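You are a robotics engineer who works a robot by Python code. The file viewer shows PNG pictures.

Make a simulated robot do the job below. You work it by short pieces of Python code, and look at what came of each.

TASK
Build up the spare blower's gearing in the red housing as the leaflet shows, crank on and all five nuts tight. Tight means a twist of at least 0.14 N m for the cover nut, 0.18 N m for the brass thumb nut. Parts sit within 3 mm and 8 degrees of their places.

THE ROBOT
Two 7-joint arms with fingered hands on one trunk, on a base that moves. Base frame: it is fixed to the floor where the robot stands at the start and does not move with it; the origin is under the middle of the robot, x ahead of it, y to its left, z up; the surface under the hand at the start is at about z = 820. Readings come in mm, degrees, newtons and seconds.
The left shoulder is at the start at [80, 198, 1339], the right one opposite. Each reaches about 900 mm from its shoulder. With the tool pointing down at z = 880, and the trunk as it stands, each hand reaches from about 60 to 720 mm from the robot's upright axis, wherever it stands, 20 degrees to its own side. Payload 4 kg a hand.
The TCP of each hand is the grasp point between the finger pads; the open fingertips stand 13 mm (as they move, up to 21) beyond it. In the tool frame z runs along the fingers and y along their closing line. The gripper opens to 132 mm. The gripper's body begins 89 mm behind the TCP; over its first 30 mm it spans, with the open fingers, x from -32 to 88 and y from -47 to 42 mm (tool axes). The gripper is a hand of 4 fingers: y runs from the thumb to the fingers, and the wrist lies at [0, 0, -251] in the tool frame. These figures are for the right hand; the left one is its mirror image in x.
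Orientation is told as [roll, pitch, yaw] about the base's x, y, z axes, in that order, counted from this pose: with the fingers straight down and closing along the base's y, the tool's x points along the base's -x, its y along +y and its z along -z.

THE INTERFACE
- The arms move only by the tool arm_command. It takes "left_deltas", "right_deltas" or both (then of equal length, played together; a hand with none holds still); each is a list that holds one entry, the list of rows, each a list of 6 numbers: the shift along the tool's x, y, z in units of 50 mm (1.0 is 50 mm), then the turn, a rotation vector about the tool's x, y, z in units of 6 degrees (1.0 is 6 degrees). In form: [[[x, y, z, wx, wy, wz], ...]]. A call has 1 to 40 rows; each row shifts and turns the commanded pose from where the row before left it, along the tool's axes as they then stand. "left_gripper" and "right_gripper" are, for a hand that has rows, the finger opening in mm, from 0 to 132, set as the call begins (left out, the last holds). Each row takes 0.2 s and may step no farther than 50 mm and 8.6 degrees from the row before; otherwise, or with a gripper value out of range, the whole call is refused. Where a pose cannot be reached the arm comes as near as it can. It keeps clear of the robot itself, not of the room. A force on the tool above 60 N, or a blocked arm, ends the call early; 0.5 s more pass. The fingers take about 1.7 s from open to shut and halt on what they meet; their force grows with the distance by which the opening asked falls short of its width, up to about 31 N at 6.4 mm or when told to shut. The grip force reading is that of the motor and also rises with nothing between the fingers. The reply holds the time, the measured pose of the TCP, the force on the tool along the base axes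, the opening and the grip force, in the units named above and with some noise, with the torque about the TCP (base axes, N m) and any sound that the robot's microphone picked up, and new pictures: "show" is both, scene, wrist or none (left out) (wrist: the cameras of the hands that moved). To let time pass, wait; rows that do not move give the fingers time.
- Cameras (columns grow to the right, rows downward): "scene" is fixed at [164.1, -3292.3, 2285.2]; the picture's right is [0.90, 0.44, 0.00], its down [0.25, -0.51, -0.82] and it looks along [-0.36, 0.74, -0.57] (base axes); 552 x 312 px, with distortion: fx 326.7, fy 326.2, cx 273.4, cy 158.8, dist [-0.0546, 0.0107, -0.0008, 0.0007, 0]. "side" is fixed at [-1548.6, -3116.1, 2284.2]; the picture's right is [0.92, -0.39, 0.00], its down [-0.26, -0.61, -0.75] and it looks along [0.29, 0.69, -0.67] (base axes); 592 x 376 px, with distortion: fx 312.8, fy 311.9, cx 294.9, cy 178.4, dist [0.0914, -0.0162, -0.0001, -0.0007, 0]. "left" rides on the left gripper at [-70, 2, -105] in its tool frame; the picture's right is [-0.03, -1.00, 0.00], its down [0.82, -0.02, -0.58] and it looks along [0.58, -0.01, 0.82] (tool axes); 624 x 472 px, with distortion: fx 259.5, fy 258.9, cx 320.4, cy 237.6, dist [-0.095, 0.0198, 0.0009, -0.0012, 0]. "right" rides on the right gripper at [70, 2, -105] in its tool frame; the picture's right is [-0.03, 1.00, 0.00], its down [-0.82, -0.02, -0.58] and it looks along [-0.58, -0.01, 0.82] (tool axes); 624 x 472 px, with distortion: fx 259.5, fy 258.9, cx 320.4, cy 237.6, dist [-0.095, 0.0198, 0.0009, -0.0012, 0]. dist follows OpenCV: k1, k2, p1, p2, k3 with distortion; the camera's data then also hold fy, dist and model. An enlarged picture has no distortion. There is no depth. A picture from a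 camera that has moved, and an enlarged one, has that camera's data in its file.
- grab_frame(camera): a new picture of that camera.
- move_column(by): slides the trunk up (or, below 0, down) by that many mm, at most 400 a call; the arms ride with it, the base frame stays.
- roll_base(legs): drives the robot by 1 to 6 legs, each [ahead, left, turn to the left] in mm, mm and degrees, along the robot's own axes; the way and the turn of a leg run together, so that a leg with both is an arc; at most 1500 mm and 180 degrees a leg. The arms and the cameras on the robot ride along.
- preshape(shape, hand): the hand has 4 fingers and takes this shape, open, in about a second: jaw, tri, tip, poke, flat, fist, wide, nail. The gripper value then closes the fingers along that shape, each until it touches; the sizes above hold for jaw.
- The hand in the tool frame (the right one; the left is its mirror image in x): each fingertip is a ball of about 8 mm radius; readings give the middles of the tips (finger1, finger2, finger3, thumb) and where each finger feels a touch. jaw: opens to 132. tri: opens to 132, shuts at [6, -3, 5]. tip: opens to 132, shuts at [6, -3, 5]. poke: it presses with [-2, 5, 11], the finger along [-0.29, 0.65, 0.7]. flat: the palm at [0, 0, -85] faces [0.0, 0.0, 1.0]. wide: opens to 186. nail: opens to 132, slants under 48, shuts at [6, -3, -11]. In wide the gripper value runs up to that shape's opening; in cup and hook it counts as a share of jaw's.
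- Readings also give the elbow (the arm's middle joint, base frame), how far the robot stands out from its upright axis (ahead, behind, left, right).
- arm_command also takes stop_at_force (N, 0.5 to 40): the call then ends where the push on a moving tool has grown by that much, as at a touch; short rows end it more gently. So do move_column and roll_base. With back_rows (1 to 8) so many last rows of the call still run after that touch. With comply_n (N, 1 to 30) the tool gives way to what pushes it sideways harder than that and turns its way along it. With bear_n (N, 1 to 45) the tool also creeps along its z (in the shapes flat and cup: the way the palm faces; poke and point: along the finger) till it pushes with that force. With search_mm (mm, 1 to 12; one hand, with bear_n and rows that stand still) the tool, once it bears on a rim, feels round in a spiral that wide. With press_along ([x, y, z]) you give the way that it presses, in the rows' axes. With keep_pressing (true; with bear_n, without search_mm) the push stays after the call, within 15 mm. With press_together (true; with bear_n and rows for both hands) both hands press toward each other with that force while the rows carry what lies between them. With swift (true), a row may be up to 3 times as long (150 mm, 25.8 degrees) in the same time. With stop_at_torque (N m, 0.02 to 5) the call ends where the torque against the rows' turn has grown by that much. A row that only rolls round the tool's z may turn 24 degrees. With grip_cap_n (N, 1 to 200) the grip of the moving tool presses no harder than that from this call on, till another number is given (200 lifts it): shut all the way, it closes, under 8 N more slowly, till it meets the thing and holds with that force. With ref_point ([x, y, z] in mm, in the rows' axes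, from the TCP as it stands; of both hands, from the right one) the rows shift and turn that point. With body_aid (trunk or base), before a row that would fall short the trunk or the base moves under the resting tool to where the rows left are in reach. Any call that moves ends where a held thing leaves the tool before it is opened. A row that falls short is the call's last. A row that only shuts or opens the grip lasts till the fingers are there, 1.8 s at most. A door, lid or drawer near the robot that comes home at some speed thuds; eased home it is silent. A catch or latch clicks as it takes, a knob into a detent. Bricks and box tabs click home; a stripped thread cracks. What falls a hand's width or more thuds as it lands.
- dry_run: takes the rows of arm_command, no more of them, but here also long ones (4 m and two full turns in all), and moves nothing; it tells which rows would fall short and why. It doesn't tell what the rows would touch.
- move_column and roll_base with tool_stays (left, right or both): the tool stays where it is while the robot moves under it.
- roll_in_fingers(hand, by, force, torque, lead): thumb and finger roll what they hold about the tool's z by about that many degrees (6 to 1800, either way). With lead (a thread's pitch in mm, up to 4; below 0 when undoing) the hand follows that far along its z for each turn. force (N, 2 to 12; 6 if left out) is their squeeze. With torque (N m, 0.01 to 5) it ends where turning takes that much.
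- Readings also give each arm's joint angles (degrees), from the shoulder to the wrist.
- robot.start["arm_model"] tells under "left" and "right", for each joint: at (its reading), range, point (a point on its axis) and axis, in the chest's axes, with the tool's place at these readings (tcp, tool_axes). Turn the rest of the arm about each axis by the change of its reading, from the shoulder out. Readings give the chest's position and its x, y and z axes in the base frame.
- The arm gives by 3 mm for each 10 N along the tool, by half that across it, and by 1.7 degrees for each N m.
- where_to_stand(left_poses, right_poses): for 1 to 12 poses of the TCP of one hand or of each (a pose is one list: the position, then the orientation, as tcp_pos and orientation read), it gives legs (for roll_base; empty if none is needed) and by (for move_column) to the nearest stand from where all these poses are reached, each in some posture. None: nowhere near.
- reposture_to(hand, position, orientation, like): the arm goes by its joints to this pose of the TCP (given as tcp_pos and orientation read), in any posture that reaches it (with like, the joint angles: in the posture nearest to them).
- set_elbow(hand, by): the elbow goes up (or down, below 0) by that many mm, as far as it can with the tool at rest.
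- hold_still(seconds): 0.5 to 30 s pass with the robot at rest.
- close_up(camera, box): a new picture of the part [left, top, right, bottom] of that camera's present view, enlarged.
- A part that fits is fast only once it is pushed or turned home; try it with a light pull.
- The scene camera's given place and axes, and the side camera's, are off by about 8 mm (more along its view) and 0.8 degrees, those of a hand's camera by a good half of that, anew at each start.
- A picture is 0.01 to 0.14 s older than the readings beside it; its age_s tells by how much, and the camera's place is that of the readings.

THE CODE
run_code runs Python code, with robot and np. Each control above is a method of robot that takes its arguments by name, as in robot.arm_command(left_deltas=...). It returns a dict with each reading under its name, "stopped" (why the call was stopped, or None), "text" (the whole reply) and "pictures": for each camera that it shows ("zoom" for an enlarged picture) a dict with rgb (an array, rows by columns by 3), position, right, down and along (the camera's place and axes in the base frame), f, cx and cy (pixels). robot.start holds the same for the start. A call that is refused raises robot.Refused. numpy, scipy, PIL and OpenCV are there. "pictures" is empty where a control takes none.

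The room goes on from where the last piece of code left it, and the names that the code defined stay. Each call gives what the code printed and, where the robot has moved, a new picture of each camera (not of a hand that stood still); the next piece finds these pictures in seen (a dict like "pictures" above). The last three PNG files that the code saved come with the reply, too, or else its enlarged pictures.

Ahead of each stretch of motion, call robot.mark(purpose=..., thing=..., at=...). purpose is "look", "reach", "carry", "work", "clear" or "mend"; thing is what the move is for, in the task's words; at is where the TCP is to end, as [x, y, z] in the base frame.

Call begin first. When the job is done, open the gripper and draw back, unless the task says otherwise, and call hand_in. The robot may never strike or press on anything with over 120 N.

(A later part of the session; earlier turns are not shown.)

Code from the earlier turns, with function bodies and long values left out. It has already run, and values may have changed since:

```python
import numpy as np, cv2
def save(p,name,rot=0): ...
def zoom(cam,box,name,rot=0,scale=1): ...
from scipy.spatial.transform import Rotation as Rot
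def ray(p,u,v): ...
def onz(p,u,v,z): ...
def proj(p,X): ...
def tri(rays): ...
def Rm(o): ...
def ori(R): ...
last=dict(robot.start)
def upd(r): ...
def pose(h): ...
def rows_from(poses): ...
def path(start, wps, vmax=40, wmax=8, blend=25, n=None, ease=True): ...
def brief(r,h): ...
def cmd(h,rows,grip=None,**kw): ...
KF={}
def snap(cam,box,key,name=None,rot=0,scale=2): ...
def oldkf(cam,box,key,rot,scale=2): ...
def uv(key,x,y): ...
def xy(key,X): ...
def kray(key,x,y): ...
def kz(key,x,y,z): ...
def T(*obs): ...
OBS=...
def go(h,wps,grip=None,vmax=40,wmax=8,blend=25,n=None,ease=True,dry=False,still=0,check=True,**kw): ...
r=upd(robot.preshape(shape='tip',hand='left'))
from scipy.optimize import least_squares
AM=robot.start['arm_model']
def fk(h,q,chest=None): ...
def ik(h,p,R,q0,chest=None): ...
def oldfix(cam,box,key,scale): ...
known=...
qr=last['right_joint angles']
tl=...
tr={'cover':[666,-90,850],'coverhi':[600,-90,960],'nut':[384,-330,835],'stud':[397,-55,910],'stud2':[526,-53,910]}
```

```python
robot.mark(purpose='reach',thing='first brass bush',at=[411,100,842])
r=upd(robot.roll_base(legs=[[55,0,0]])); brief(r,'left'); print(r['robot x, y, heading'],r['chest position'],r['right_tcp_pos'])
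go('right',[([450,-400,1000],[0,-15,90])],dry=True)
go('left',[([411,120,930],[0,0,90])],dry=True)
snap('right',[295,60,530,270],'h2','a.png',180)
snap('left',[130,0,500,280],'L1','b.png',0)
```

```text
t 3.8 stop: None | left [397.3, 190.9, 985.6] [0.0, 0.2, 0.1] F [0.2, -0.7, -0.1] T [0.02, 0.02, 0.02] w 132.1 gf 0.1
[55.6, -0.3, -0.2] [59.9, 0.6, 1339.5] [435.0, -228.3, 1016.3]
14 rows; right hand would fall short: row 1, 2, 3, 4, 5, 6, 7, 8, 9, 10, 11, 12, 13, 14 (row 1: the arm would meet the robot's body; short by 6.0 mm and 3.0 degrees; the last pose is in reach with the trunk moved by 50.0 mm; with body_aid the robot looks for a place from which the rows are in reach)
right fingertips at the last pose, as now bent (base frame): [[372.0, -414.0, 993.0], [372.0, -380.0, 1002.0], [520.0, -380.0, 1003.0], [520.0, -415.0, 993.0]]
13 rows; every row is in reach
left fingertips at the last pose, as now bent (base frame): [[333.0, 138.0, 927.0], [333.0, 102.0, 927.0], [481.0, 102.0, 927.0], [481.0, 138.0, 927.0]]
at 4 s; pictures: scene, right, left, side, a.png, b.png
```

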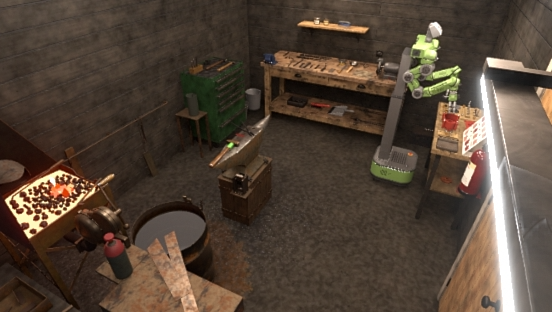

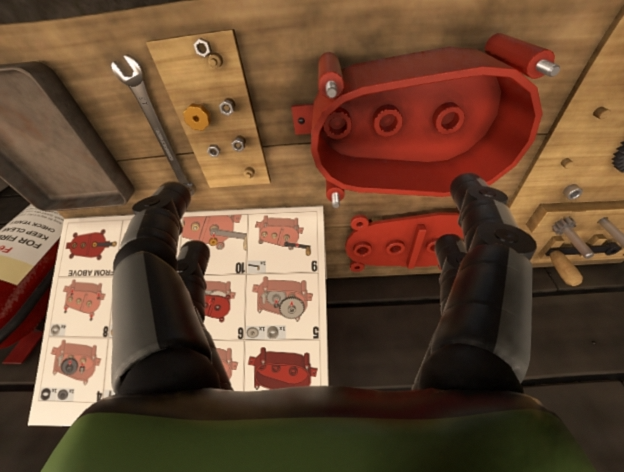

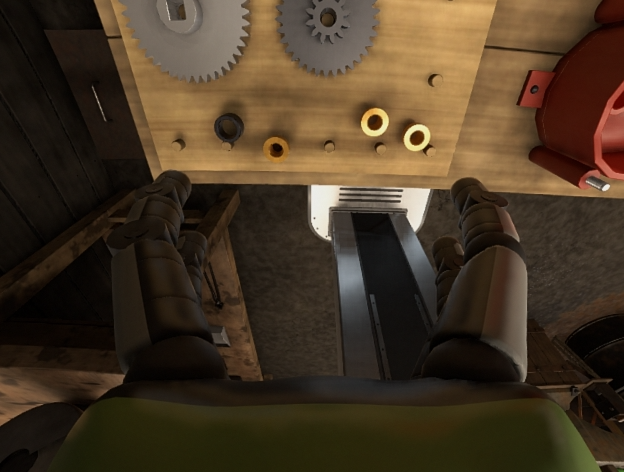

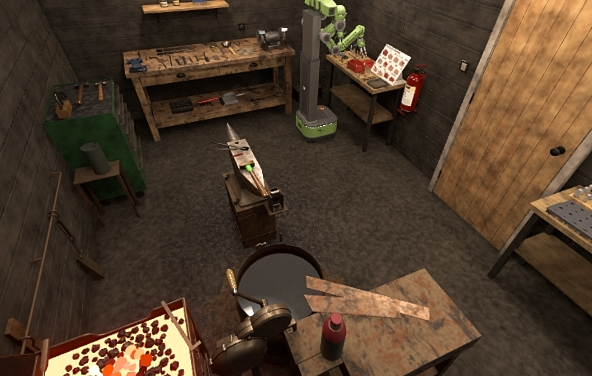

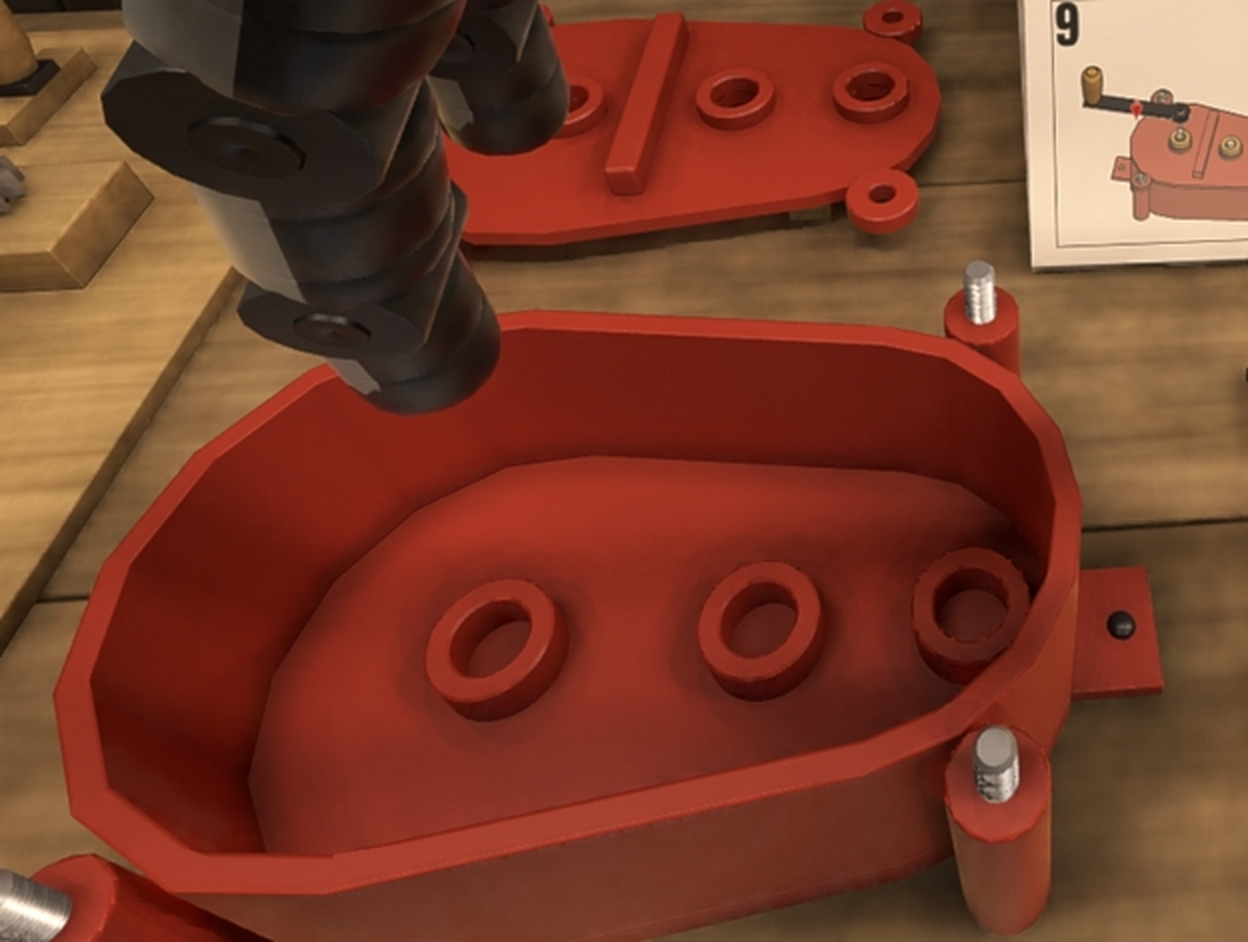

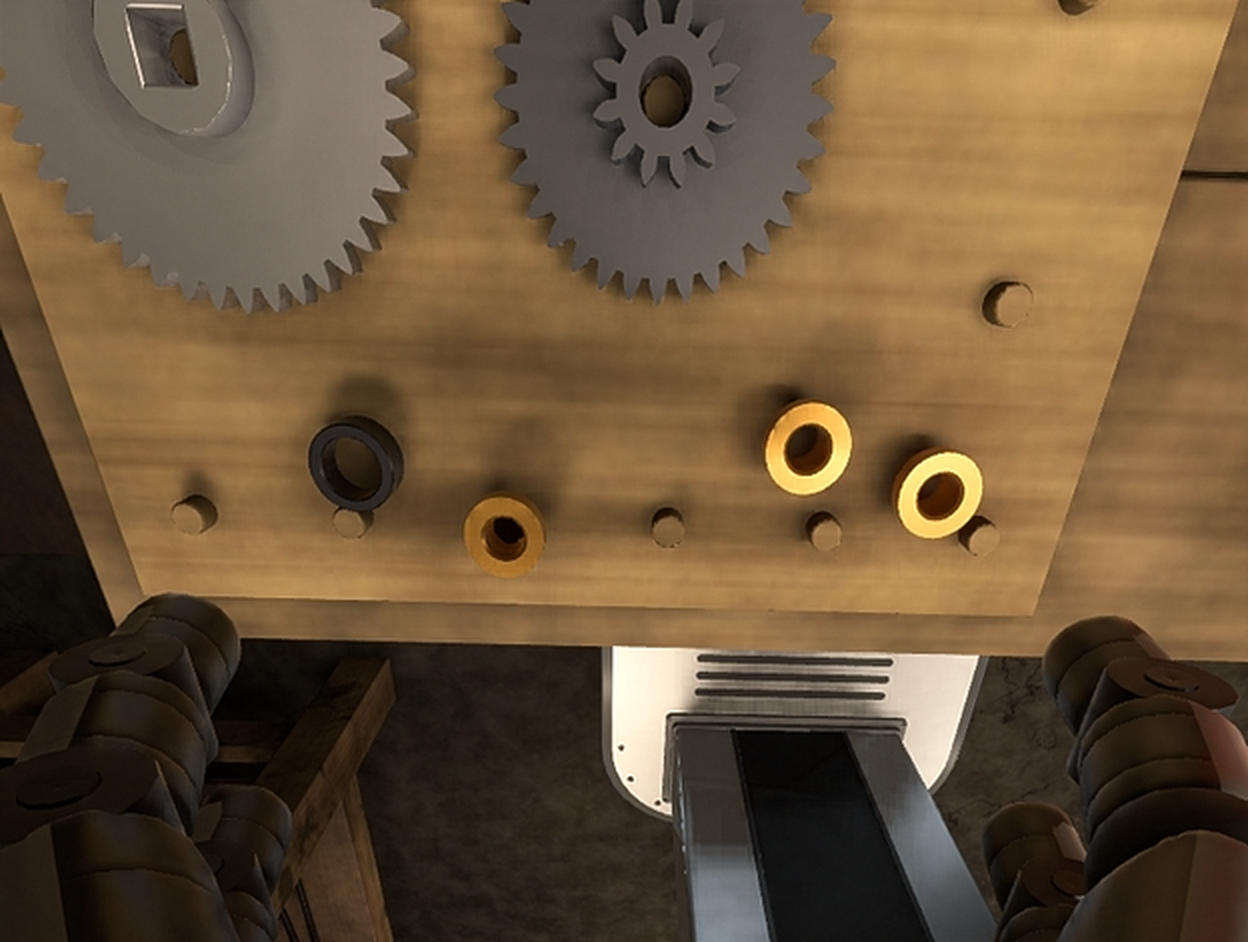

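```python
for w in ([([470,-400,990],[0,0,90])],[([460,-260,1005],[0,0,15]),([470,-400,990],[0,-15,90])],[([460,-260,1005],[0,0,15]),([480,-400,990],[0,-10,80])],[([460,-260,1005],[0,0,15]),([450,-400,980],[0,0,80])]):
    go('right',w,dry=True)
OBS['boss1'].append(('h2',490,642));OBS['boss2'].append(('h2',760,622));OBS['boss3']=[('h0',885,586),('h2',971,605)]
OBS['studNR'].append(('h2',996,747));OBS['studFR'].append(('h2',979,271));OBS['cov2'].append(('h2',735,92));OBS['cov3'].append(('h2',871,84));OBS['earNR'].append(('h2',883,194));OBS['earFR'].append(('h2',893,16))
for k in('boss1','boss2','boss3','studNR','studFR','cov2','cov3','earNR','earFR'): print(k,*T(*OBS[k]))
print('rim',T(('h0',1046,538),('h2',1082,503)),T(('h0',503,327),('h2',536,310)))
for u in [(91,682),(115,590),(190,468),(527,329),(880,343),(952,354),(1010,410),(1042,450),(1052,510),(1047,575),(1003,668),(945,721),(865,757),(335,853),(188,853),(105,790)]: print(u,kz('h2',*u,888))
print(kz('h2',913,605,841),kz('h2',1029,605,841),kz('h2',934,605,841),kz('h2',1008,605,841))
print('flange',kz('L1',765,448,844),kz('L1',853,448,844),kz('L1',786,449,844),kz('L1',831,449,844))
```

```text
14 rows; right hand would fall short: row 1, 2, 3, 4, 5, 6, 7, 8, 9, 10, 11, 12, 13, 14 (row 1: the arm would meet the robot's body; short by 6.0 mm and 3.0 degrees; another posture of the arm reaches the last pose; with body_aid the robot looks for a place from which the rows are in reach)
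right fingertips at the last pose, as now bent (base frame): [[392.0, -416.0, 988.0], [392.0, -380.0, 988.0], [540.0, -380.0, 988.0], [540.0, -416.0, 988.0]]
14 rows; right hand would fall short: row 1, 2, 3, 4, 5, 6, 7, 8, 9, 10, 11, 12, 13, 14 (row 1: the arm would meet the robot's body; short by 7.0 mm and 4.0 degrees; another posture of the arm reaches the last pose; with body_aid the robot looks for a place from which the rows are in reach)
right fingertips at the last pose, as now bent (base frame): [[392.0, -415.0, 983.0], [392.0, -380.0, 992.0], [540.0, -380.0, 993.0], [540.0, -415.0, 984.0]]
13 rows; right hand would fall short: row 1, 2, 3, 4, 5, 6, 7, 8, 9, 10, 11, 12, 13 (row 1: the arm would meet the robot's body; short by 7.0 mm and 3.0 degrees; another posture of the arm reaches the last pose; with body_aid the robot looks for a place from which the rows are in reach)
right fingertips at the last pose, as now bent (base frame): [[400.0, -402.0, 985.0], [407.0, -368.0, 991.0], [552.0, -393.0, 991.0], [546.0, -428.0, 985.0]]
13 rows; right hand would fall short: row 1, 2, 3, 4, 5, 6, 7, 8, 9, 10, 11, 12, 13 (row 1: the arm would meet the robot's body; short by 7.0 mm and 3.0 degrees; another posture of the arm reaches the last pose; with body_aid the robot looks for a place from which the rows are in reach)
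right fingertips at the last pose, as now bent (base frame): [[370.0, -404.0, 978.0], [376.0, -368.0, 978.0], [522.0, -394.0, 978.0], [516.0, -429.0, 978.0]]
boss1 [462.23 -91.46 839.84] [0.25, 0.5, 0.6]
boss2 [ 463.53 -156.72  838.34] [0.58, 0.68, 0.72]
boss3 [ 464.45 -210.21  838.09] [0.27, 0.27]
studNR [ 409.74 -216.19  902.46] [0.44, 0.69, 0.65]
studFR [ 518.15 -215.49  903.54] [0.31, 0.79, 0.76]
cov2 [ 670.06 -120.76  841.11] [0.28, 0.79, 0.76]
cov3 [ 672.26 -173.55  840.6 ] [0.6, 0.69, 0.8]
earNR [ 615.36 -180.28  835.88] [0.19, 0.74, 0.67]
earFR [ 725.08 -179.52  835.48] [0.26, 1.1, 1.02]
rim (array([ 460.89, -239.41,  878.16]), [6.71, 6.71]) (array([530.  , -97.7 , 883.63]), [0.0, 0.0])
(91, 682) [437.88 -39.71 888.  ]
(115, 590) [456.57 -33.71 888.  ]
(190, 468) [484.85 -34.3  888.  ]
(527, 329) [520.19 -99.6  888.  ]
(880, 343) [ 509.83 -190.24  888.  ]
(952, 354) [ 505.24 -208.45  888.  ]
(1010, 410) [ 487.98 -222.28  888.  ]
(1042, 450) [ 476.74 -229.23  888.  ]
(1052, 510) [ 461.69 -230.46  888.  ]
(1047, 575) [ 447.07 -228.34  888.  ]
(1003, 668) [ 428.86 -218.36  888.  ]
(945, 721) [ 419.88 -206.93  888.  ]
(865, 757) [ 414.61 -192.04  888.  ]
(335, 853) [405.31 -99.83 888.  ]
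(188, 853) [406.99 -73.99 888.  ]
(105, 790) [418.17 -53.58 888.  ]
[ 463.82 -195.88  841.  ] [ 461.92 -224.97  841.  ] [ 463.48 -201.14  841.  ] [ 462.27 -219.7   841.  ]
flange [419.65 154.46 844.  ] [420.29 128.73 844.  ] [419.54 148.29 844.  ] [419.86 135.12 844.  ]
at 4 s; pictures: scene, side
```

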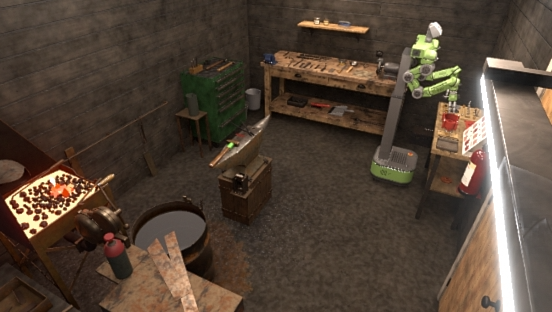

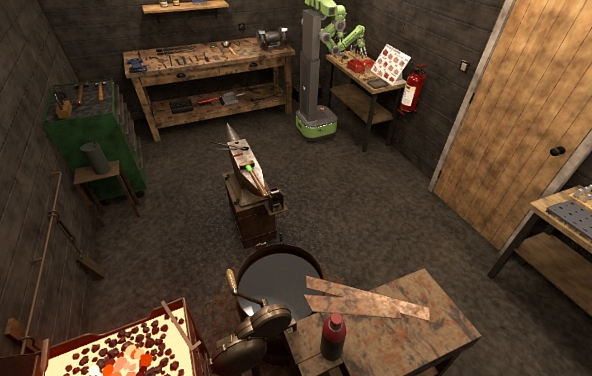

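```python
def dry(h,wps,**kw):
    rows=rows_from(path(pose(h),wps,**kw));r=robot.dry_run(**{h+'_deltas':[rows]});t=r['text'].split('\n')[0]
    print(len(rows),t[:230]);return 'every row' in t
for w in ([([480,-228,1000],[0,-5,0])],[([500,-228,1000],[0,-5,0]),([500,-400,990],[0,-10,80])],[([500,-228,1000],[0,0,0]),([480,-400,980],[0,0,80])],[([500,-215,1000],[0,0,0]),([520,-380,990],[0,0,80])],[([435,-200,1000],[0,0,0])],[([435,-228,1016],[0,0,0])],[([435,-228,990],None)]):
    dry('right',w)
print(last['right_joint angles'])
```

```text
3 every row is in reach
14 every row is in reach
14 every row is in reach
14 every row is in reach
4 every row is in reach
4 every row is in reach
3 every row is in reach
[6.1, -52.8, 81.1, 99.3, 116.2, 153.1, 22.0]
at 4 s; pictures: scene, side
```

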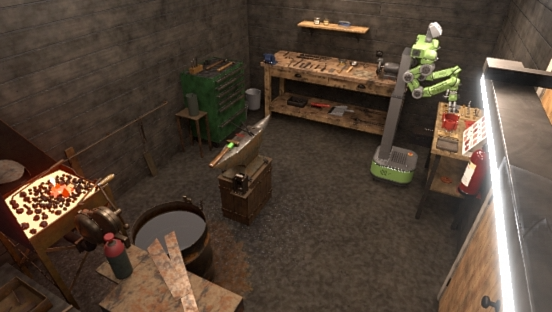

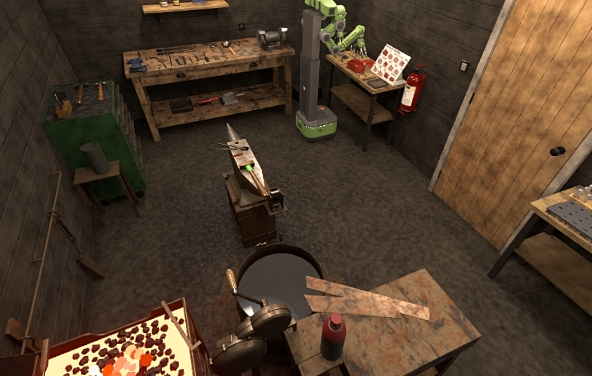

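```python
def go2(wl,wr,gl=None,gr=None,**kw):
    n=max(len(path(pose('left'),wl)),len(path(pose('right'),wr)))-1
    a=dict(left_deltas=[rows_from(path(pose('left'),wl,n=n))],right_deltas=[rows_from(path(pose('right'),wr,n=n))])
    d=robot.dry_run(**a)
    if 'would fall short' in d['text']: print(d['text']); raise RuntimeError('short')
    if gl is not None:a['left_gripper']=float(gl)
    if gr is not None:a['right_gripper']=float(gr)
    r=upd(robot.arm_command(**a,**kw));brief(r,'left');brief(r,'right');return r
robot.mark(purpose='reach',thing='first brass bush',at=[411,106,900])
r=go2([([411,106,900],[0,0,90])],[([495,-232,1000],[0,-5,3]),([490,-400,990],[0,-10,85])],gl=42)
print(r['left_fingertips'],r['left_joint angles'],r['right_joint angles'])
snap('left',[0,0,624,472],'L2','a.png',0)
snap('side',[325,35,385,75],'x','b.png',0)
snap('scene',[426,88,476,125],'x','c.png',0)
```

```text
t 7.8 stop: None | left [406.4, 106.2, 902.3] [0.0, -0.1, 89.9] F [1.3, 0.0, 0.6] T [-0.01, -0.03, 0.01] w 41.6 gf 0.0
   > left joints allow a turn about the tool's z of: [140.0, -220.0]
   > right joints allow a turn about the tool's z of: [270.0, -80.0]
t 7.8 stop: None | right [487.8, -397.0, 994.5] [-0.2, -10.0, 84.9] F [-0.1, -0.9, -0.4] T [-0.02, 0.0, 0.02] w 132.0 gf 0.1
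   > left joints allow a turn about the tool's z of: [140.0, -220.0]
   > right joints allow a turn about the tool's z of: [270.0, -80.0]
[[-18.1, 28.6, 4.6], [18.3, 29.6, 5.2], [18.5, -29.7, 4.9], [-18.5, -28.5, 5.3]] [-18.7, -41.3, 64.7, 89.3, 119.9, 147.8, -41.5] [35.1, -16.4, 92.5, 34.6, 124.3, 154.1, -91.5]
at 8 s; pictures: scene, right, left, side, a.png, b.png, c.png
```

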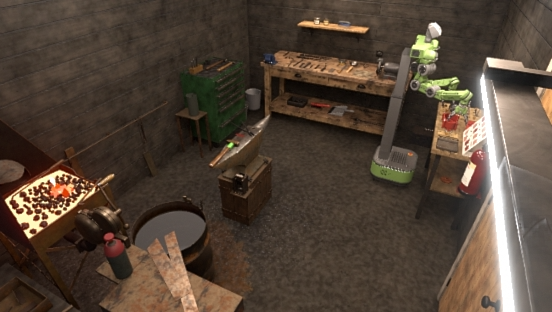

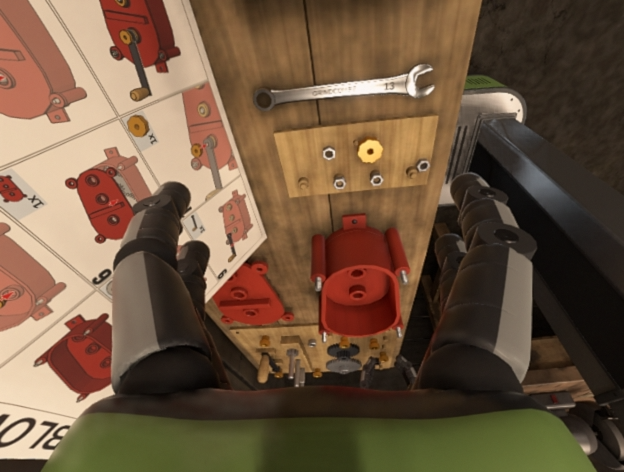

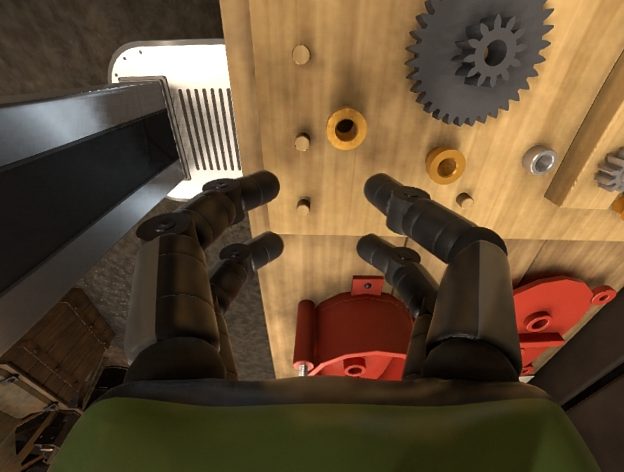

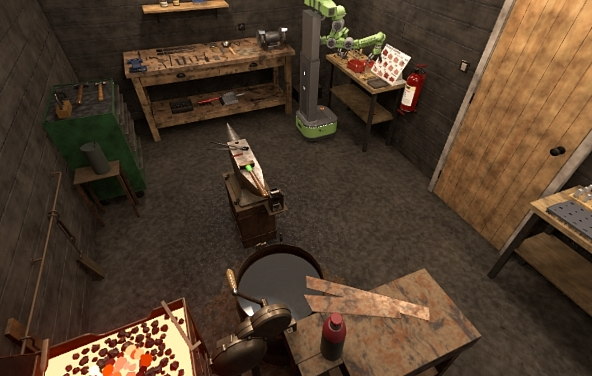

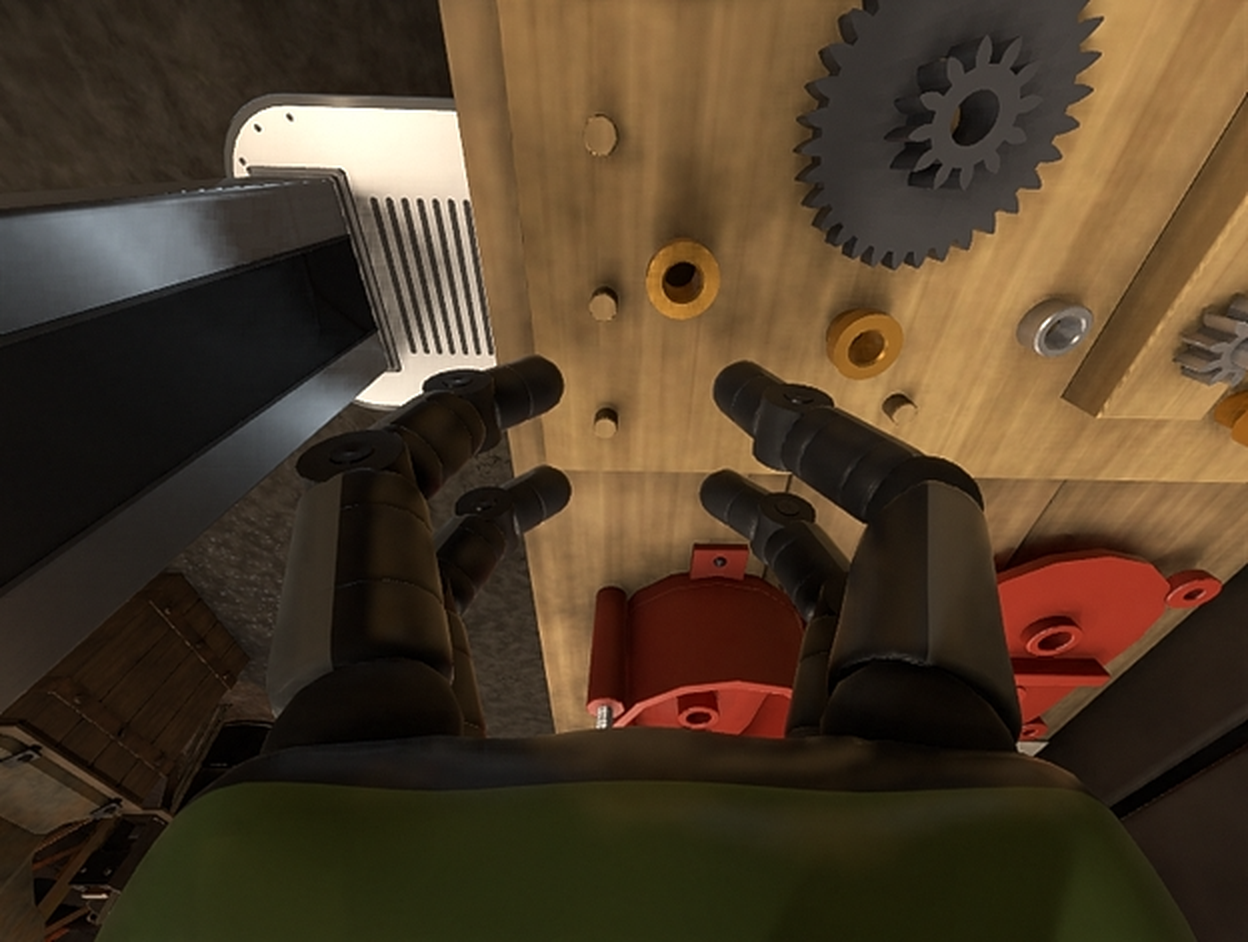

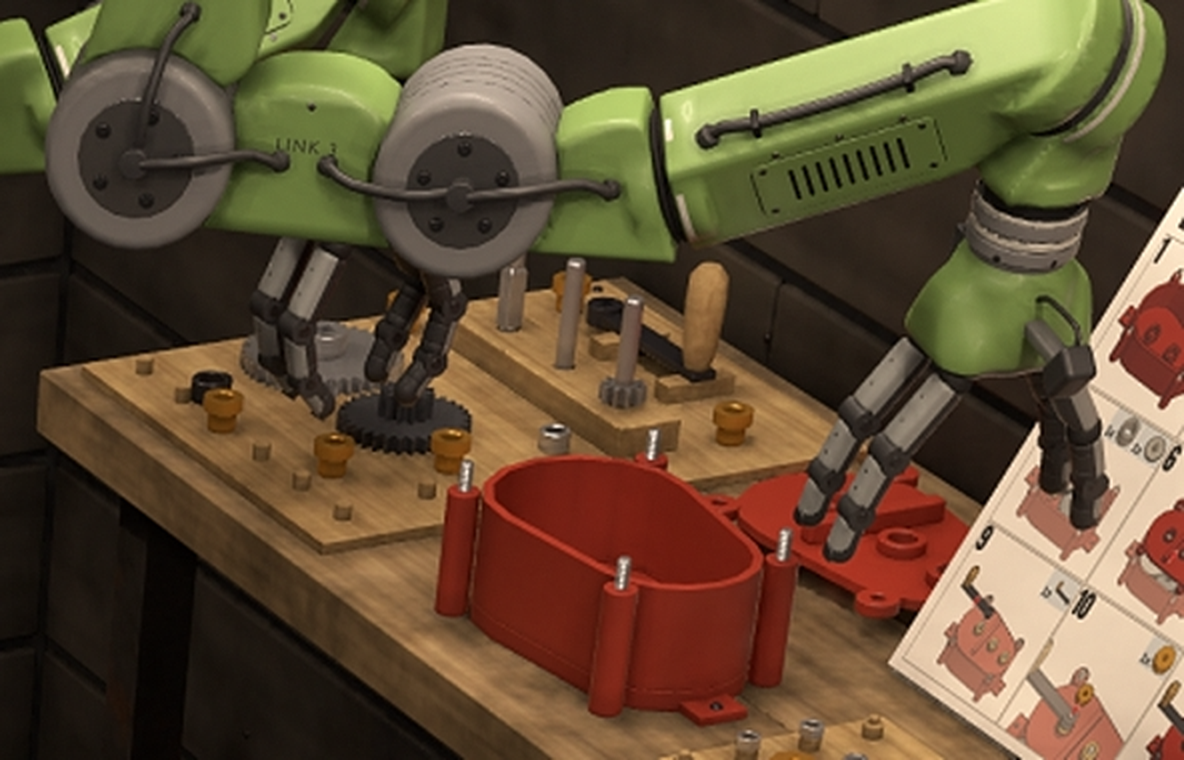

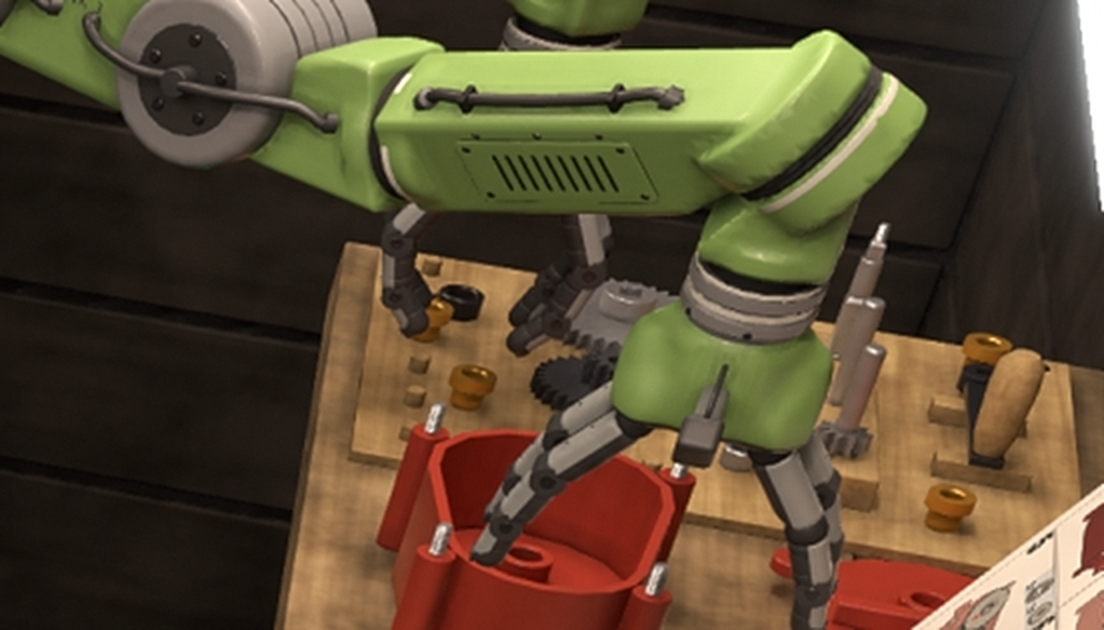

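```python
def tool_ray(key,x,y):
    o,d=kray(key,x,y);p,R=KF[key]['tcp'];return R.T@(o-p),R.T@d
def on_tx(key,x,y,tx):
    o,d=tool_ray(key,x,y);return o+d*(tx-o[0])/d[0]
def on_tz(key,x,y,tz):
    o,d=tool_ray(key,x,y);return o+d*(tz-o[2])/d[2]
print('bushA now',kz('L2',864,344,844),'B',kz('L2',683,279,844))
for n,u,tx in [('tip',(535,385),-18),('tipR',(743,390),-18),('DIP',(460,381),-27),('DIPR',(800,396),-27),('PIP',(352,455),-28),('PIPout',(298,462),-28),('DIPout',(424,383),-27),('ftip',(547,489),18),('fDIP',(485,502),9),('MCPo',(268,740),-27)]:
    print(n,on_tx('L2',*u,tx))
snap('left',[110,150,300,390],'f0','a.png',0)
snap('right',[290,190,430,345],'h3','b.png',180)
snap('right',[250,100,450,215],'n3','c.png',180)
```

```text
bushA now [489.   119.85 844.  ] B [421.1  140.59 844.  ]
tip [-18.    27.51   6.55]
tipR [-18.   -27.57   6.34]
DIP [-27.    39.58 -12.22]
DIPR [-27.   -34.11 -16.01]
PIP [-28.    46.72 -44.08]
PIPout [-28.    53.93 -46.38]
DIPout [-27.    46.86 -13.68]
ftip [18.   27.86  8.81]
fDIP [ 9.   40.84 -9.45]
MCPo [-27.    32.58 -87.18]
at 8 s; pictures: a.png, b.png, c.png
```

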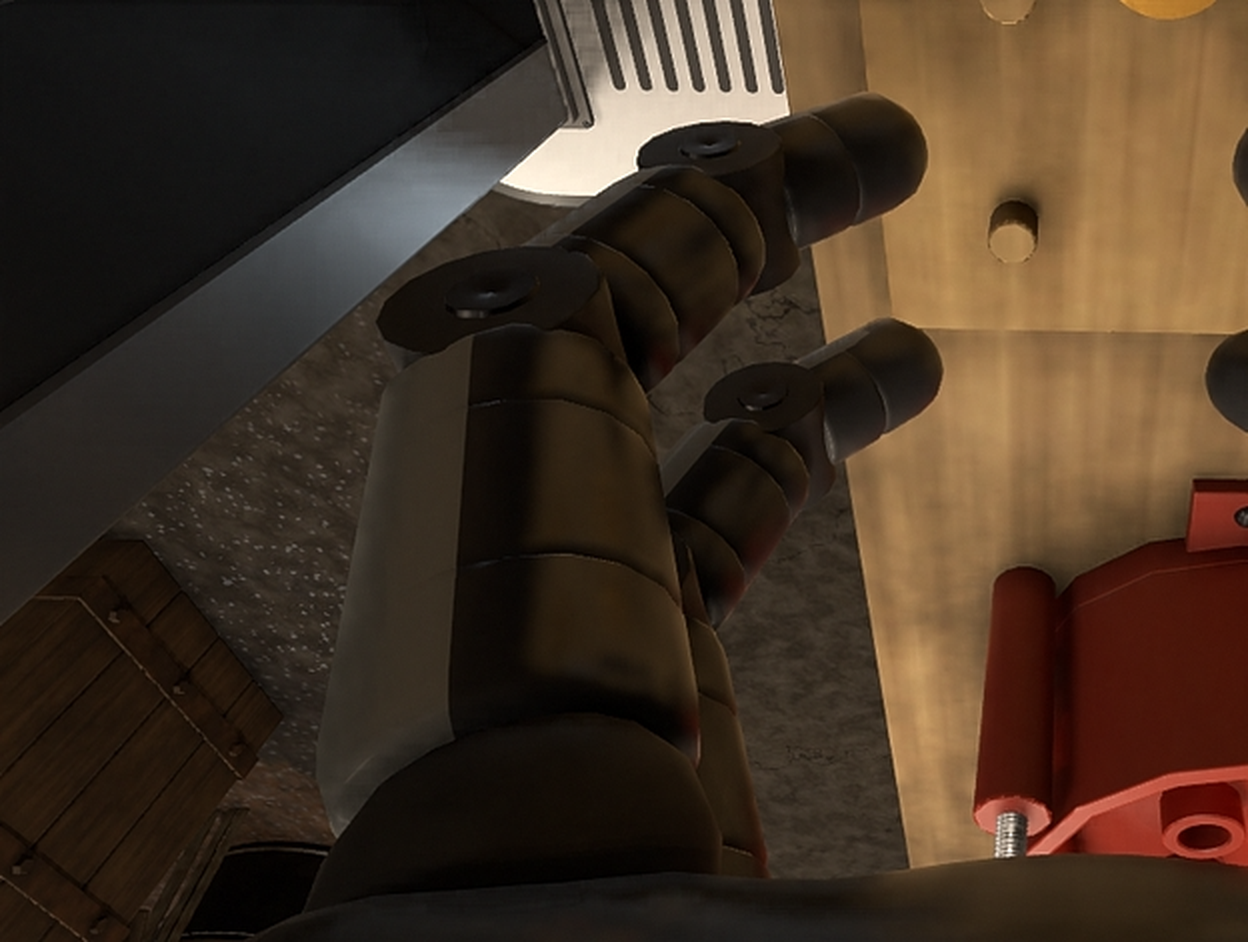

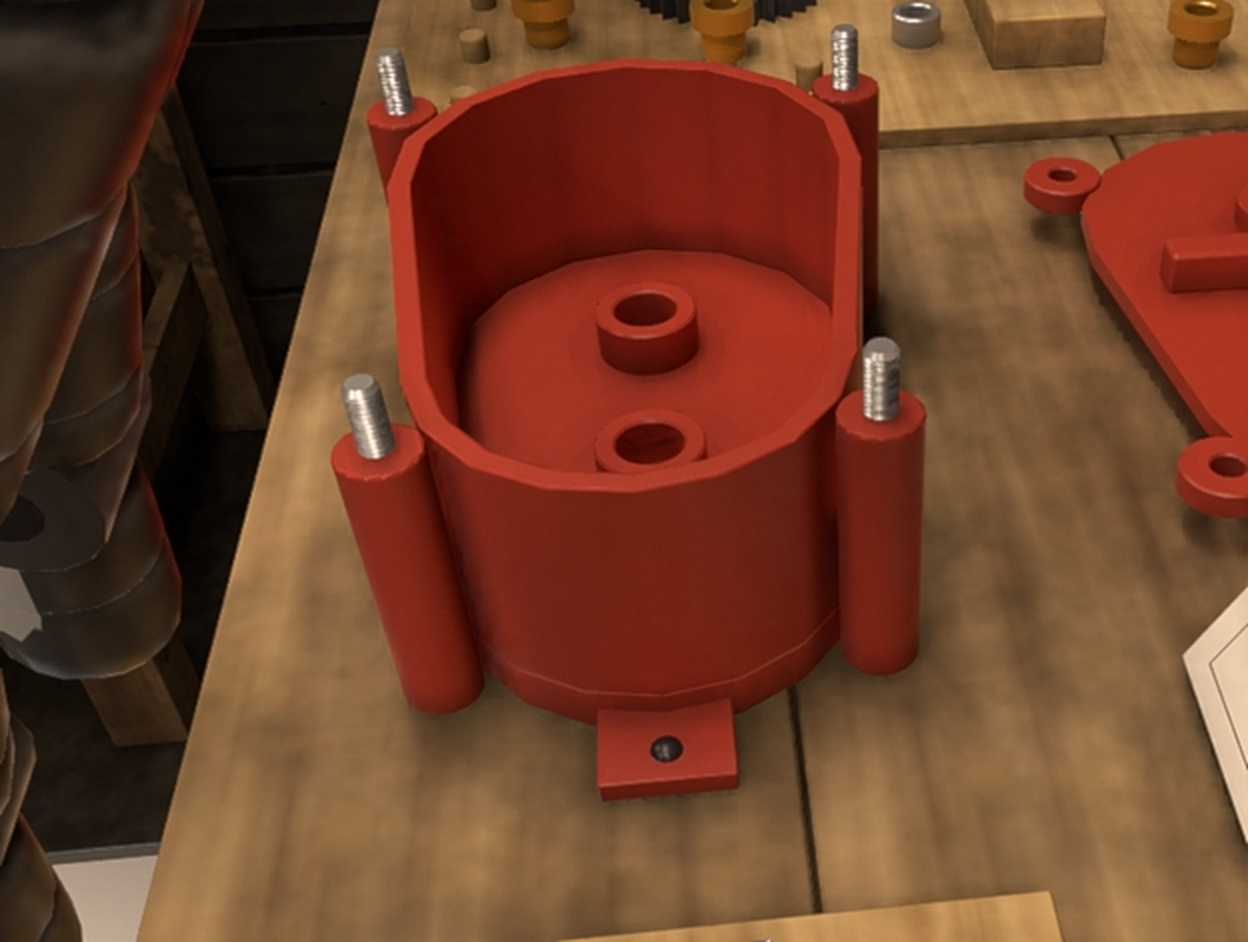

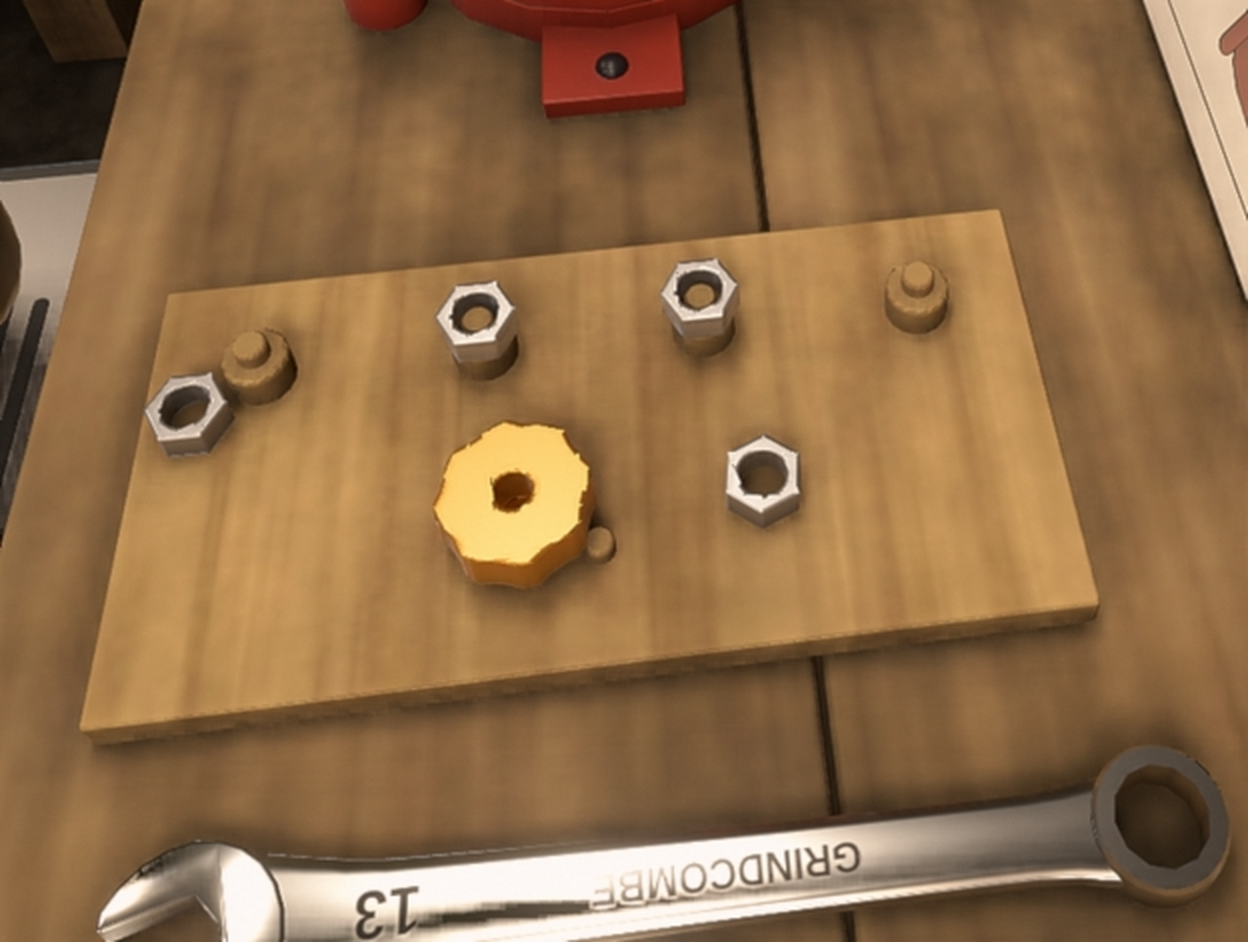

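```python
robot.mark(purpose='look',thing='finger outline for the brass bushes',at=list(pose('right')[0]))
r=cmd('right',[[0.]*6],grip=26)
print(r['right_fingertips'])
snap('right',[0,0,624,472],'R4','a.png',0)
snap('scene',[436,88,486,125],'x','c.png',0)
```

```text
t 10.2 stop: None | right [487.8, -396.9, 994.5] [-0.1, -10.0, 84.9] F [-0.1, 0.5, -0.6] T [0.01, 0.01, -0.03] w 23.7 gf 0.1
   > right joints allow a turn about the tool's z of: [270.0, -80.0]
[[18.4, 15.7, 2.7], [-18.3, 15.1, 3.2], [-18.2, -14.9, 4.7], [18.1, -19.1, 4.1]]
at 10 s; pictures: scene, right, side, a.png, c.png
```

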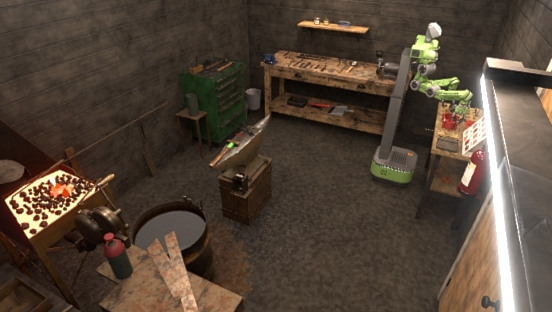

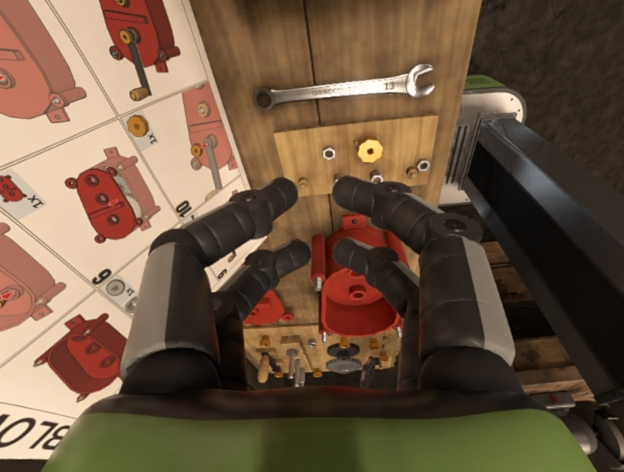

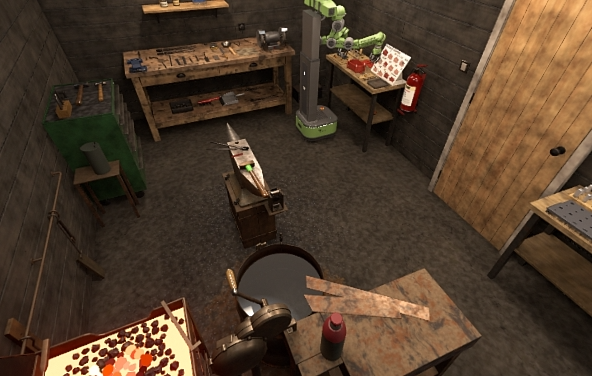

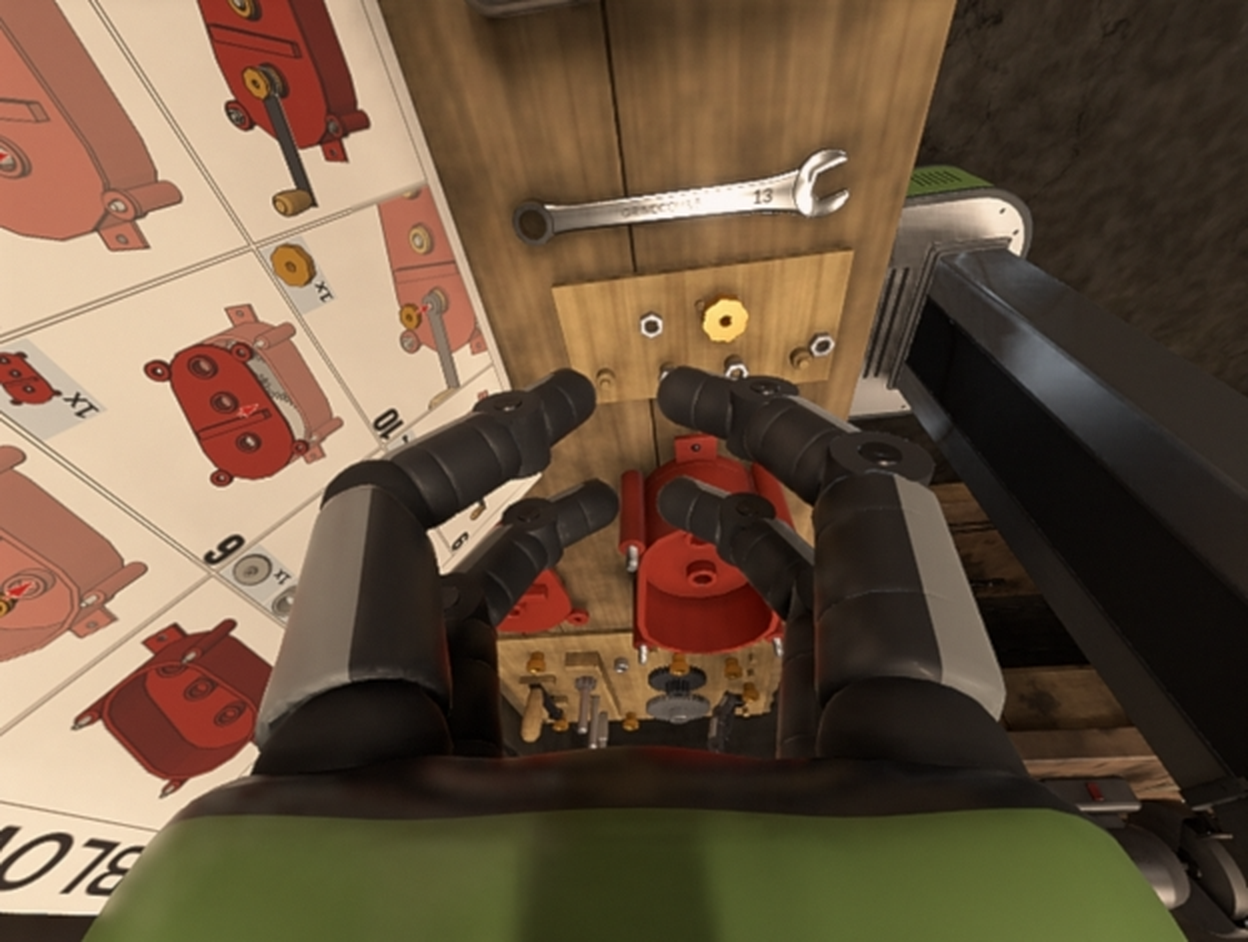

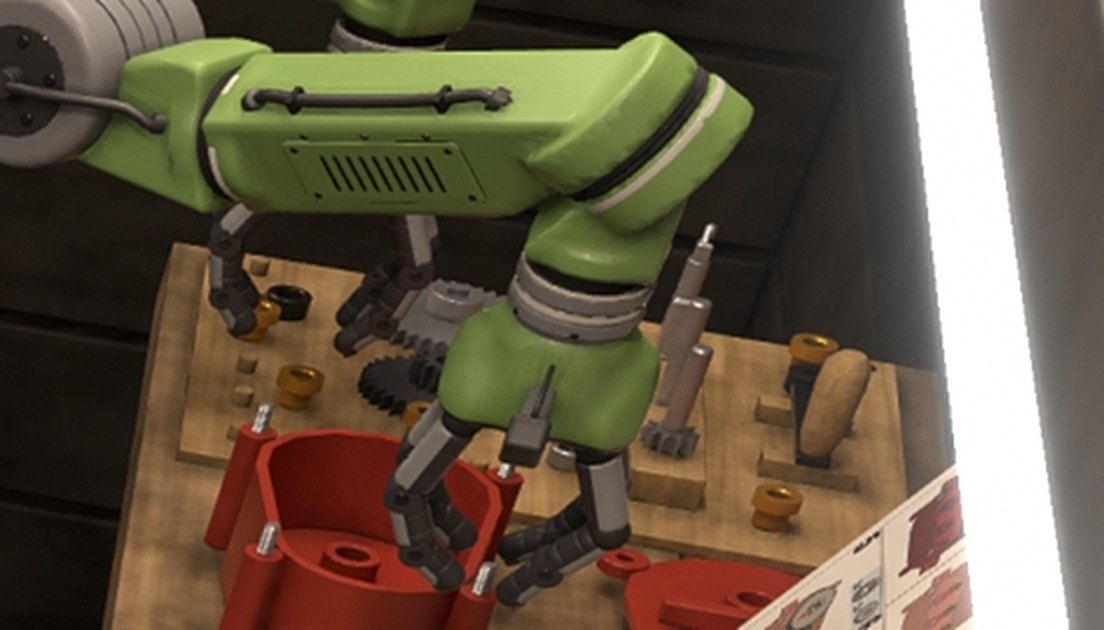

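```python
g=robot.grab_frame(camera='right'); print(g.keys(), g['text'])
snap('right',[240,165,400,285],'Rf','a.png',0)
snap('left',[235,160,405,285],'Lf','b.png',0)
snap('left',[280,20,580,240],'L3','c.png',0)
```

```text
dict_keys(['stopped', 'text', 'taken', 'pictures']) taken
at 10 s; pictures: a.png, b.png, c.png
```

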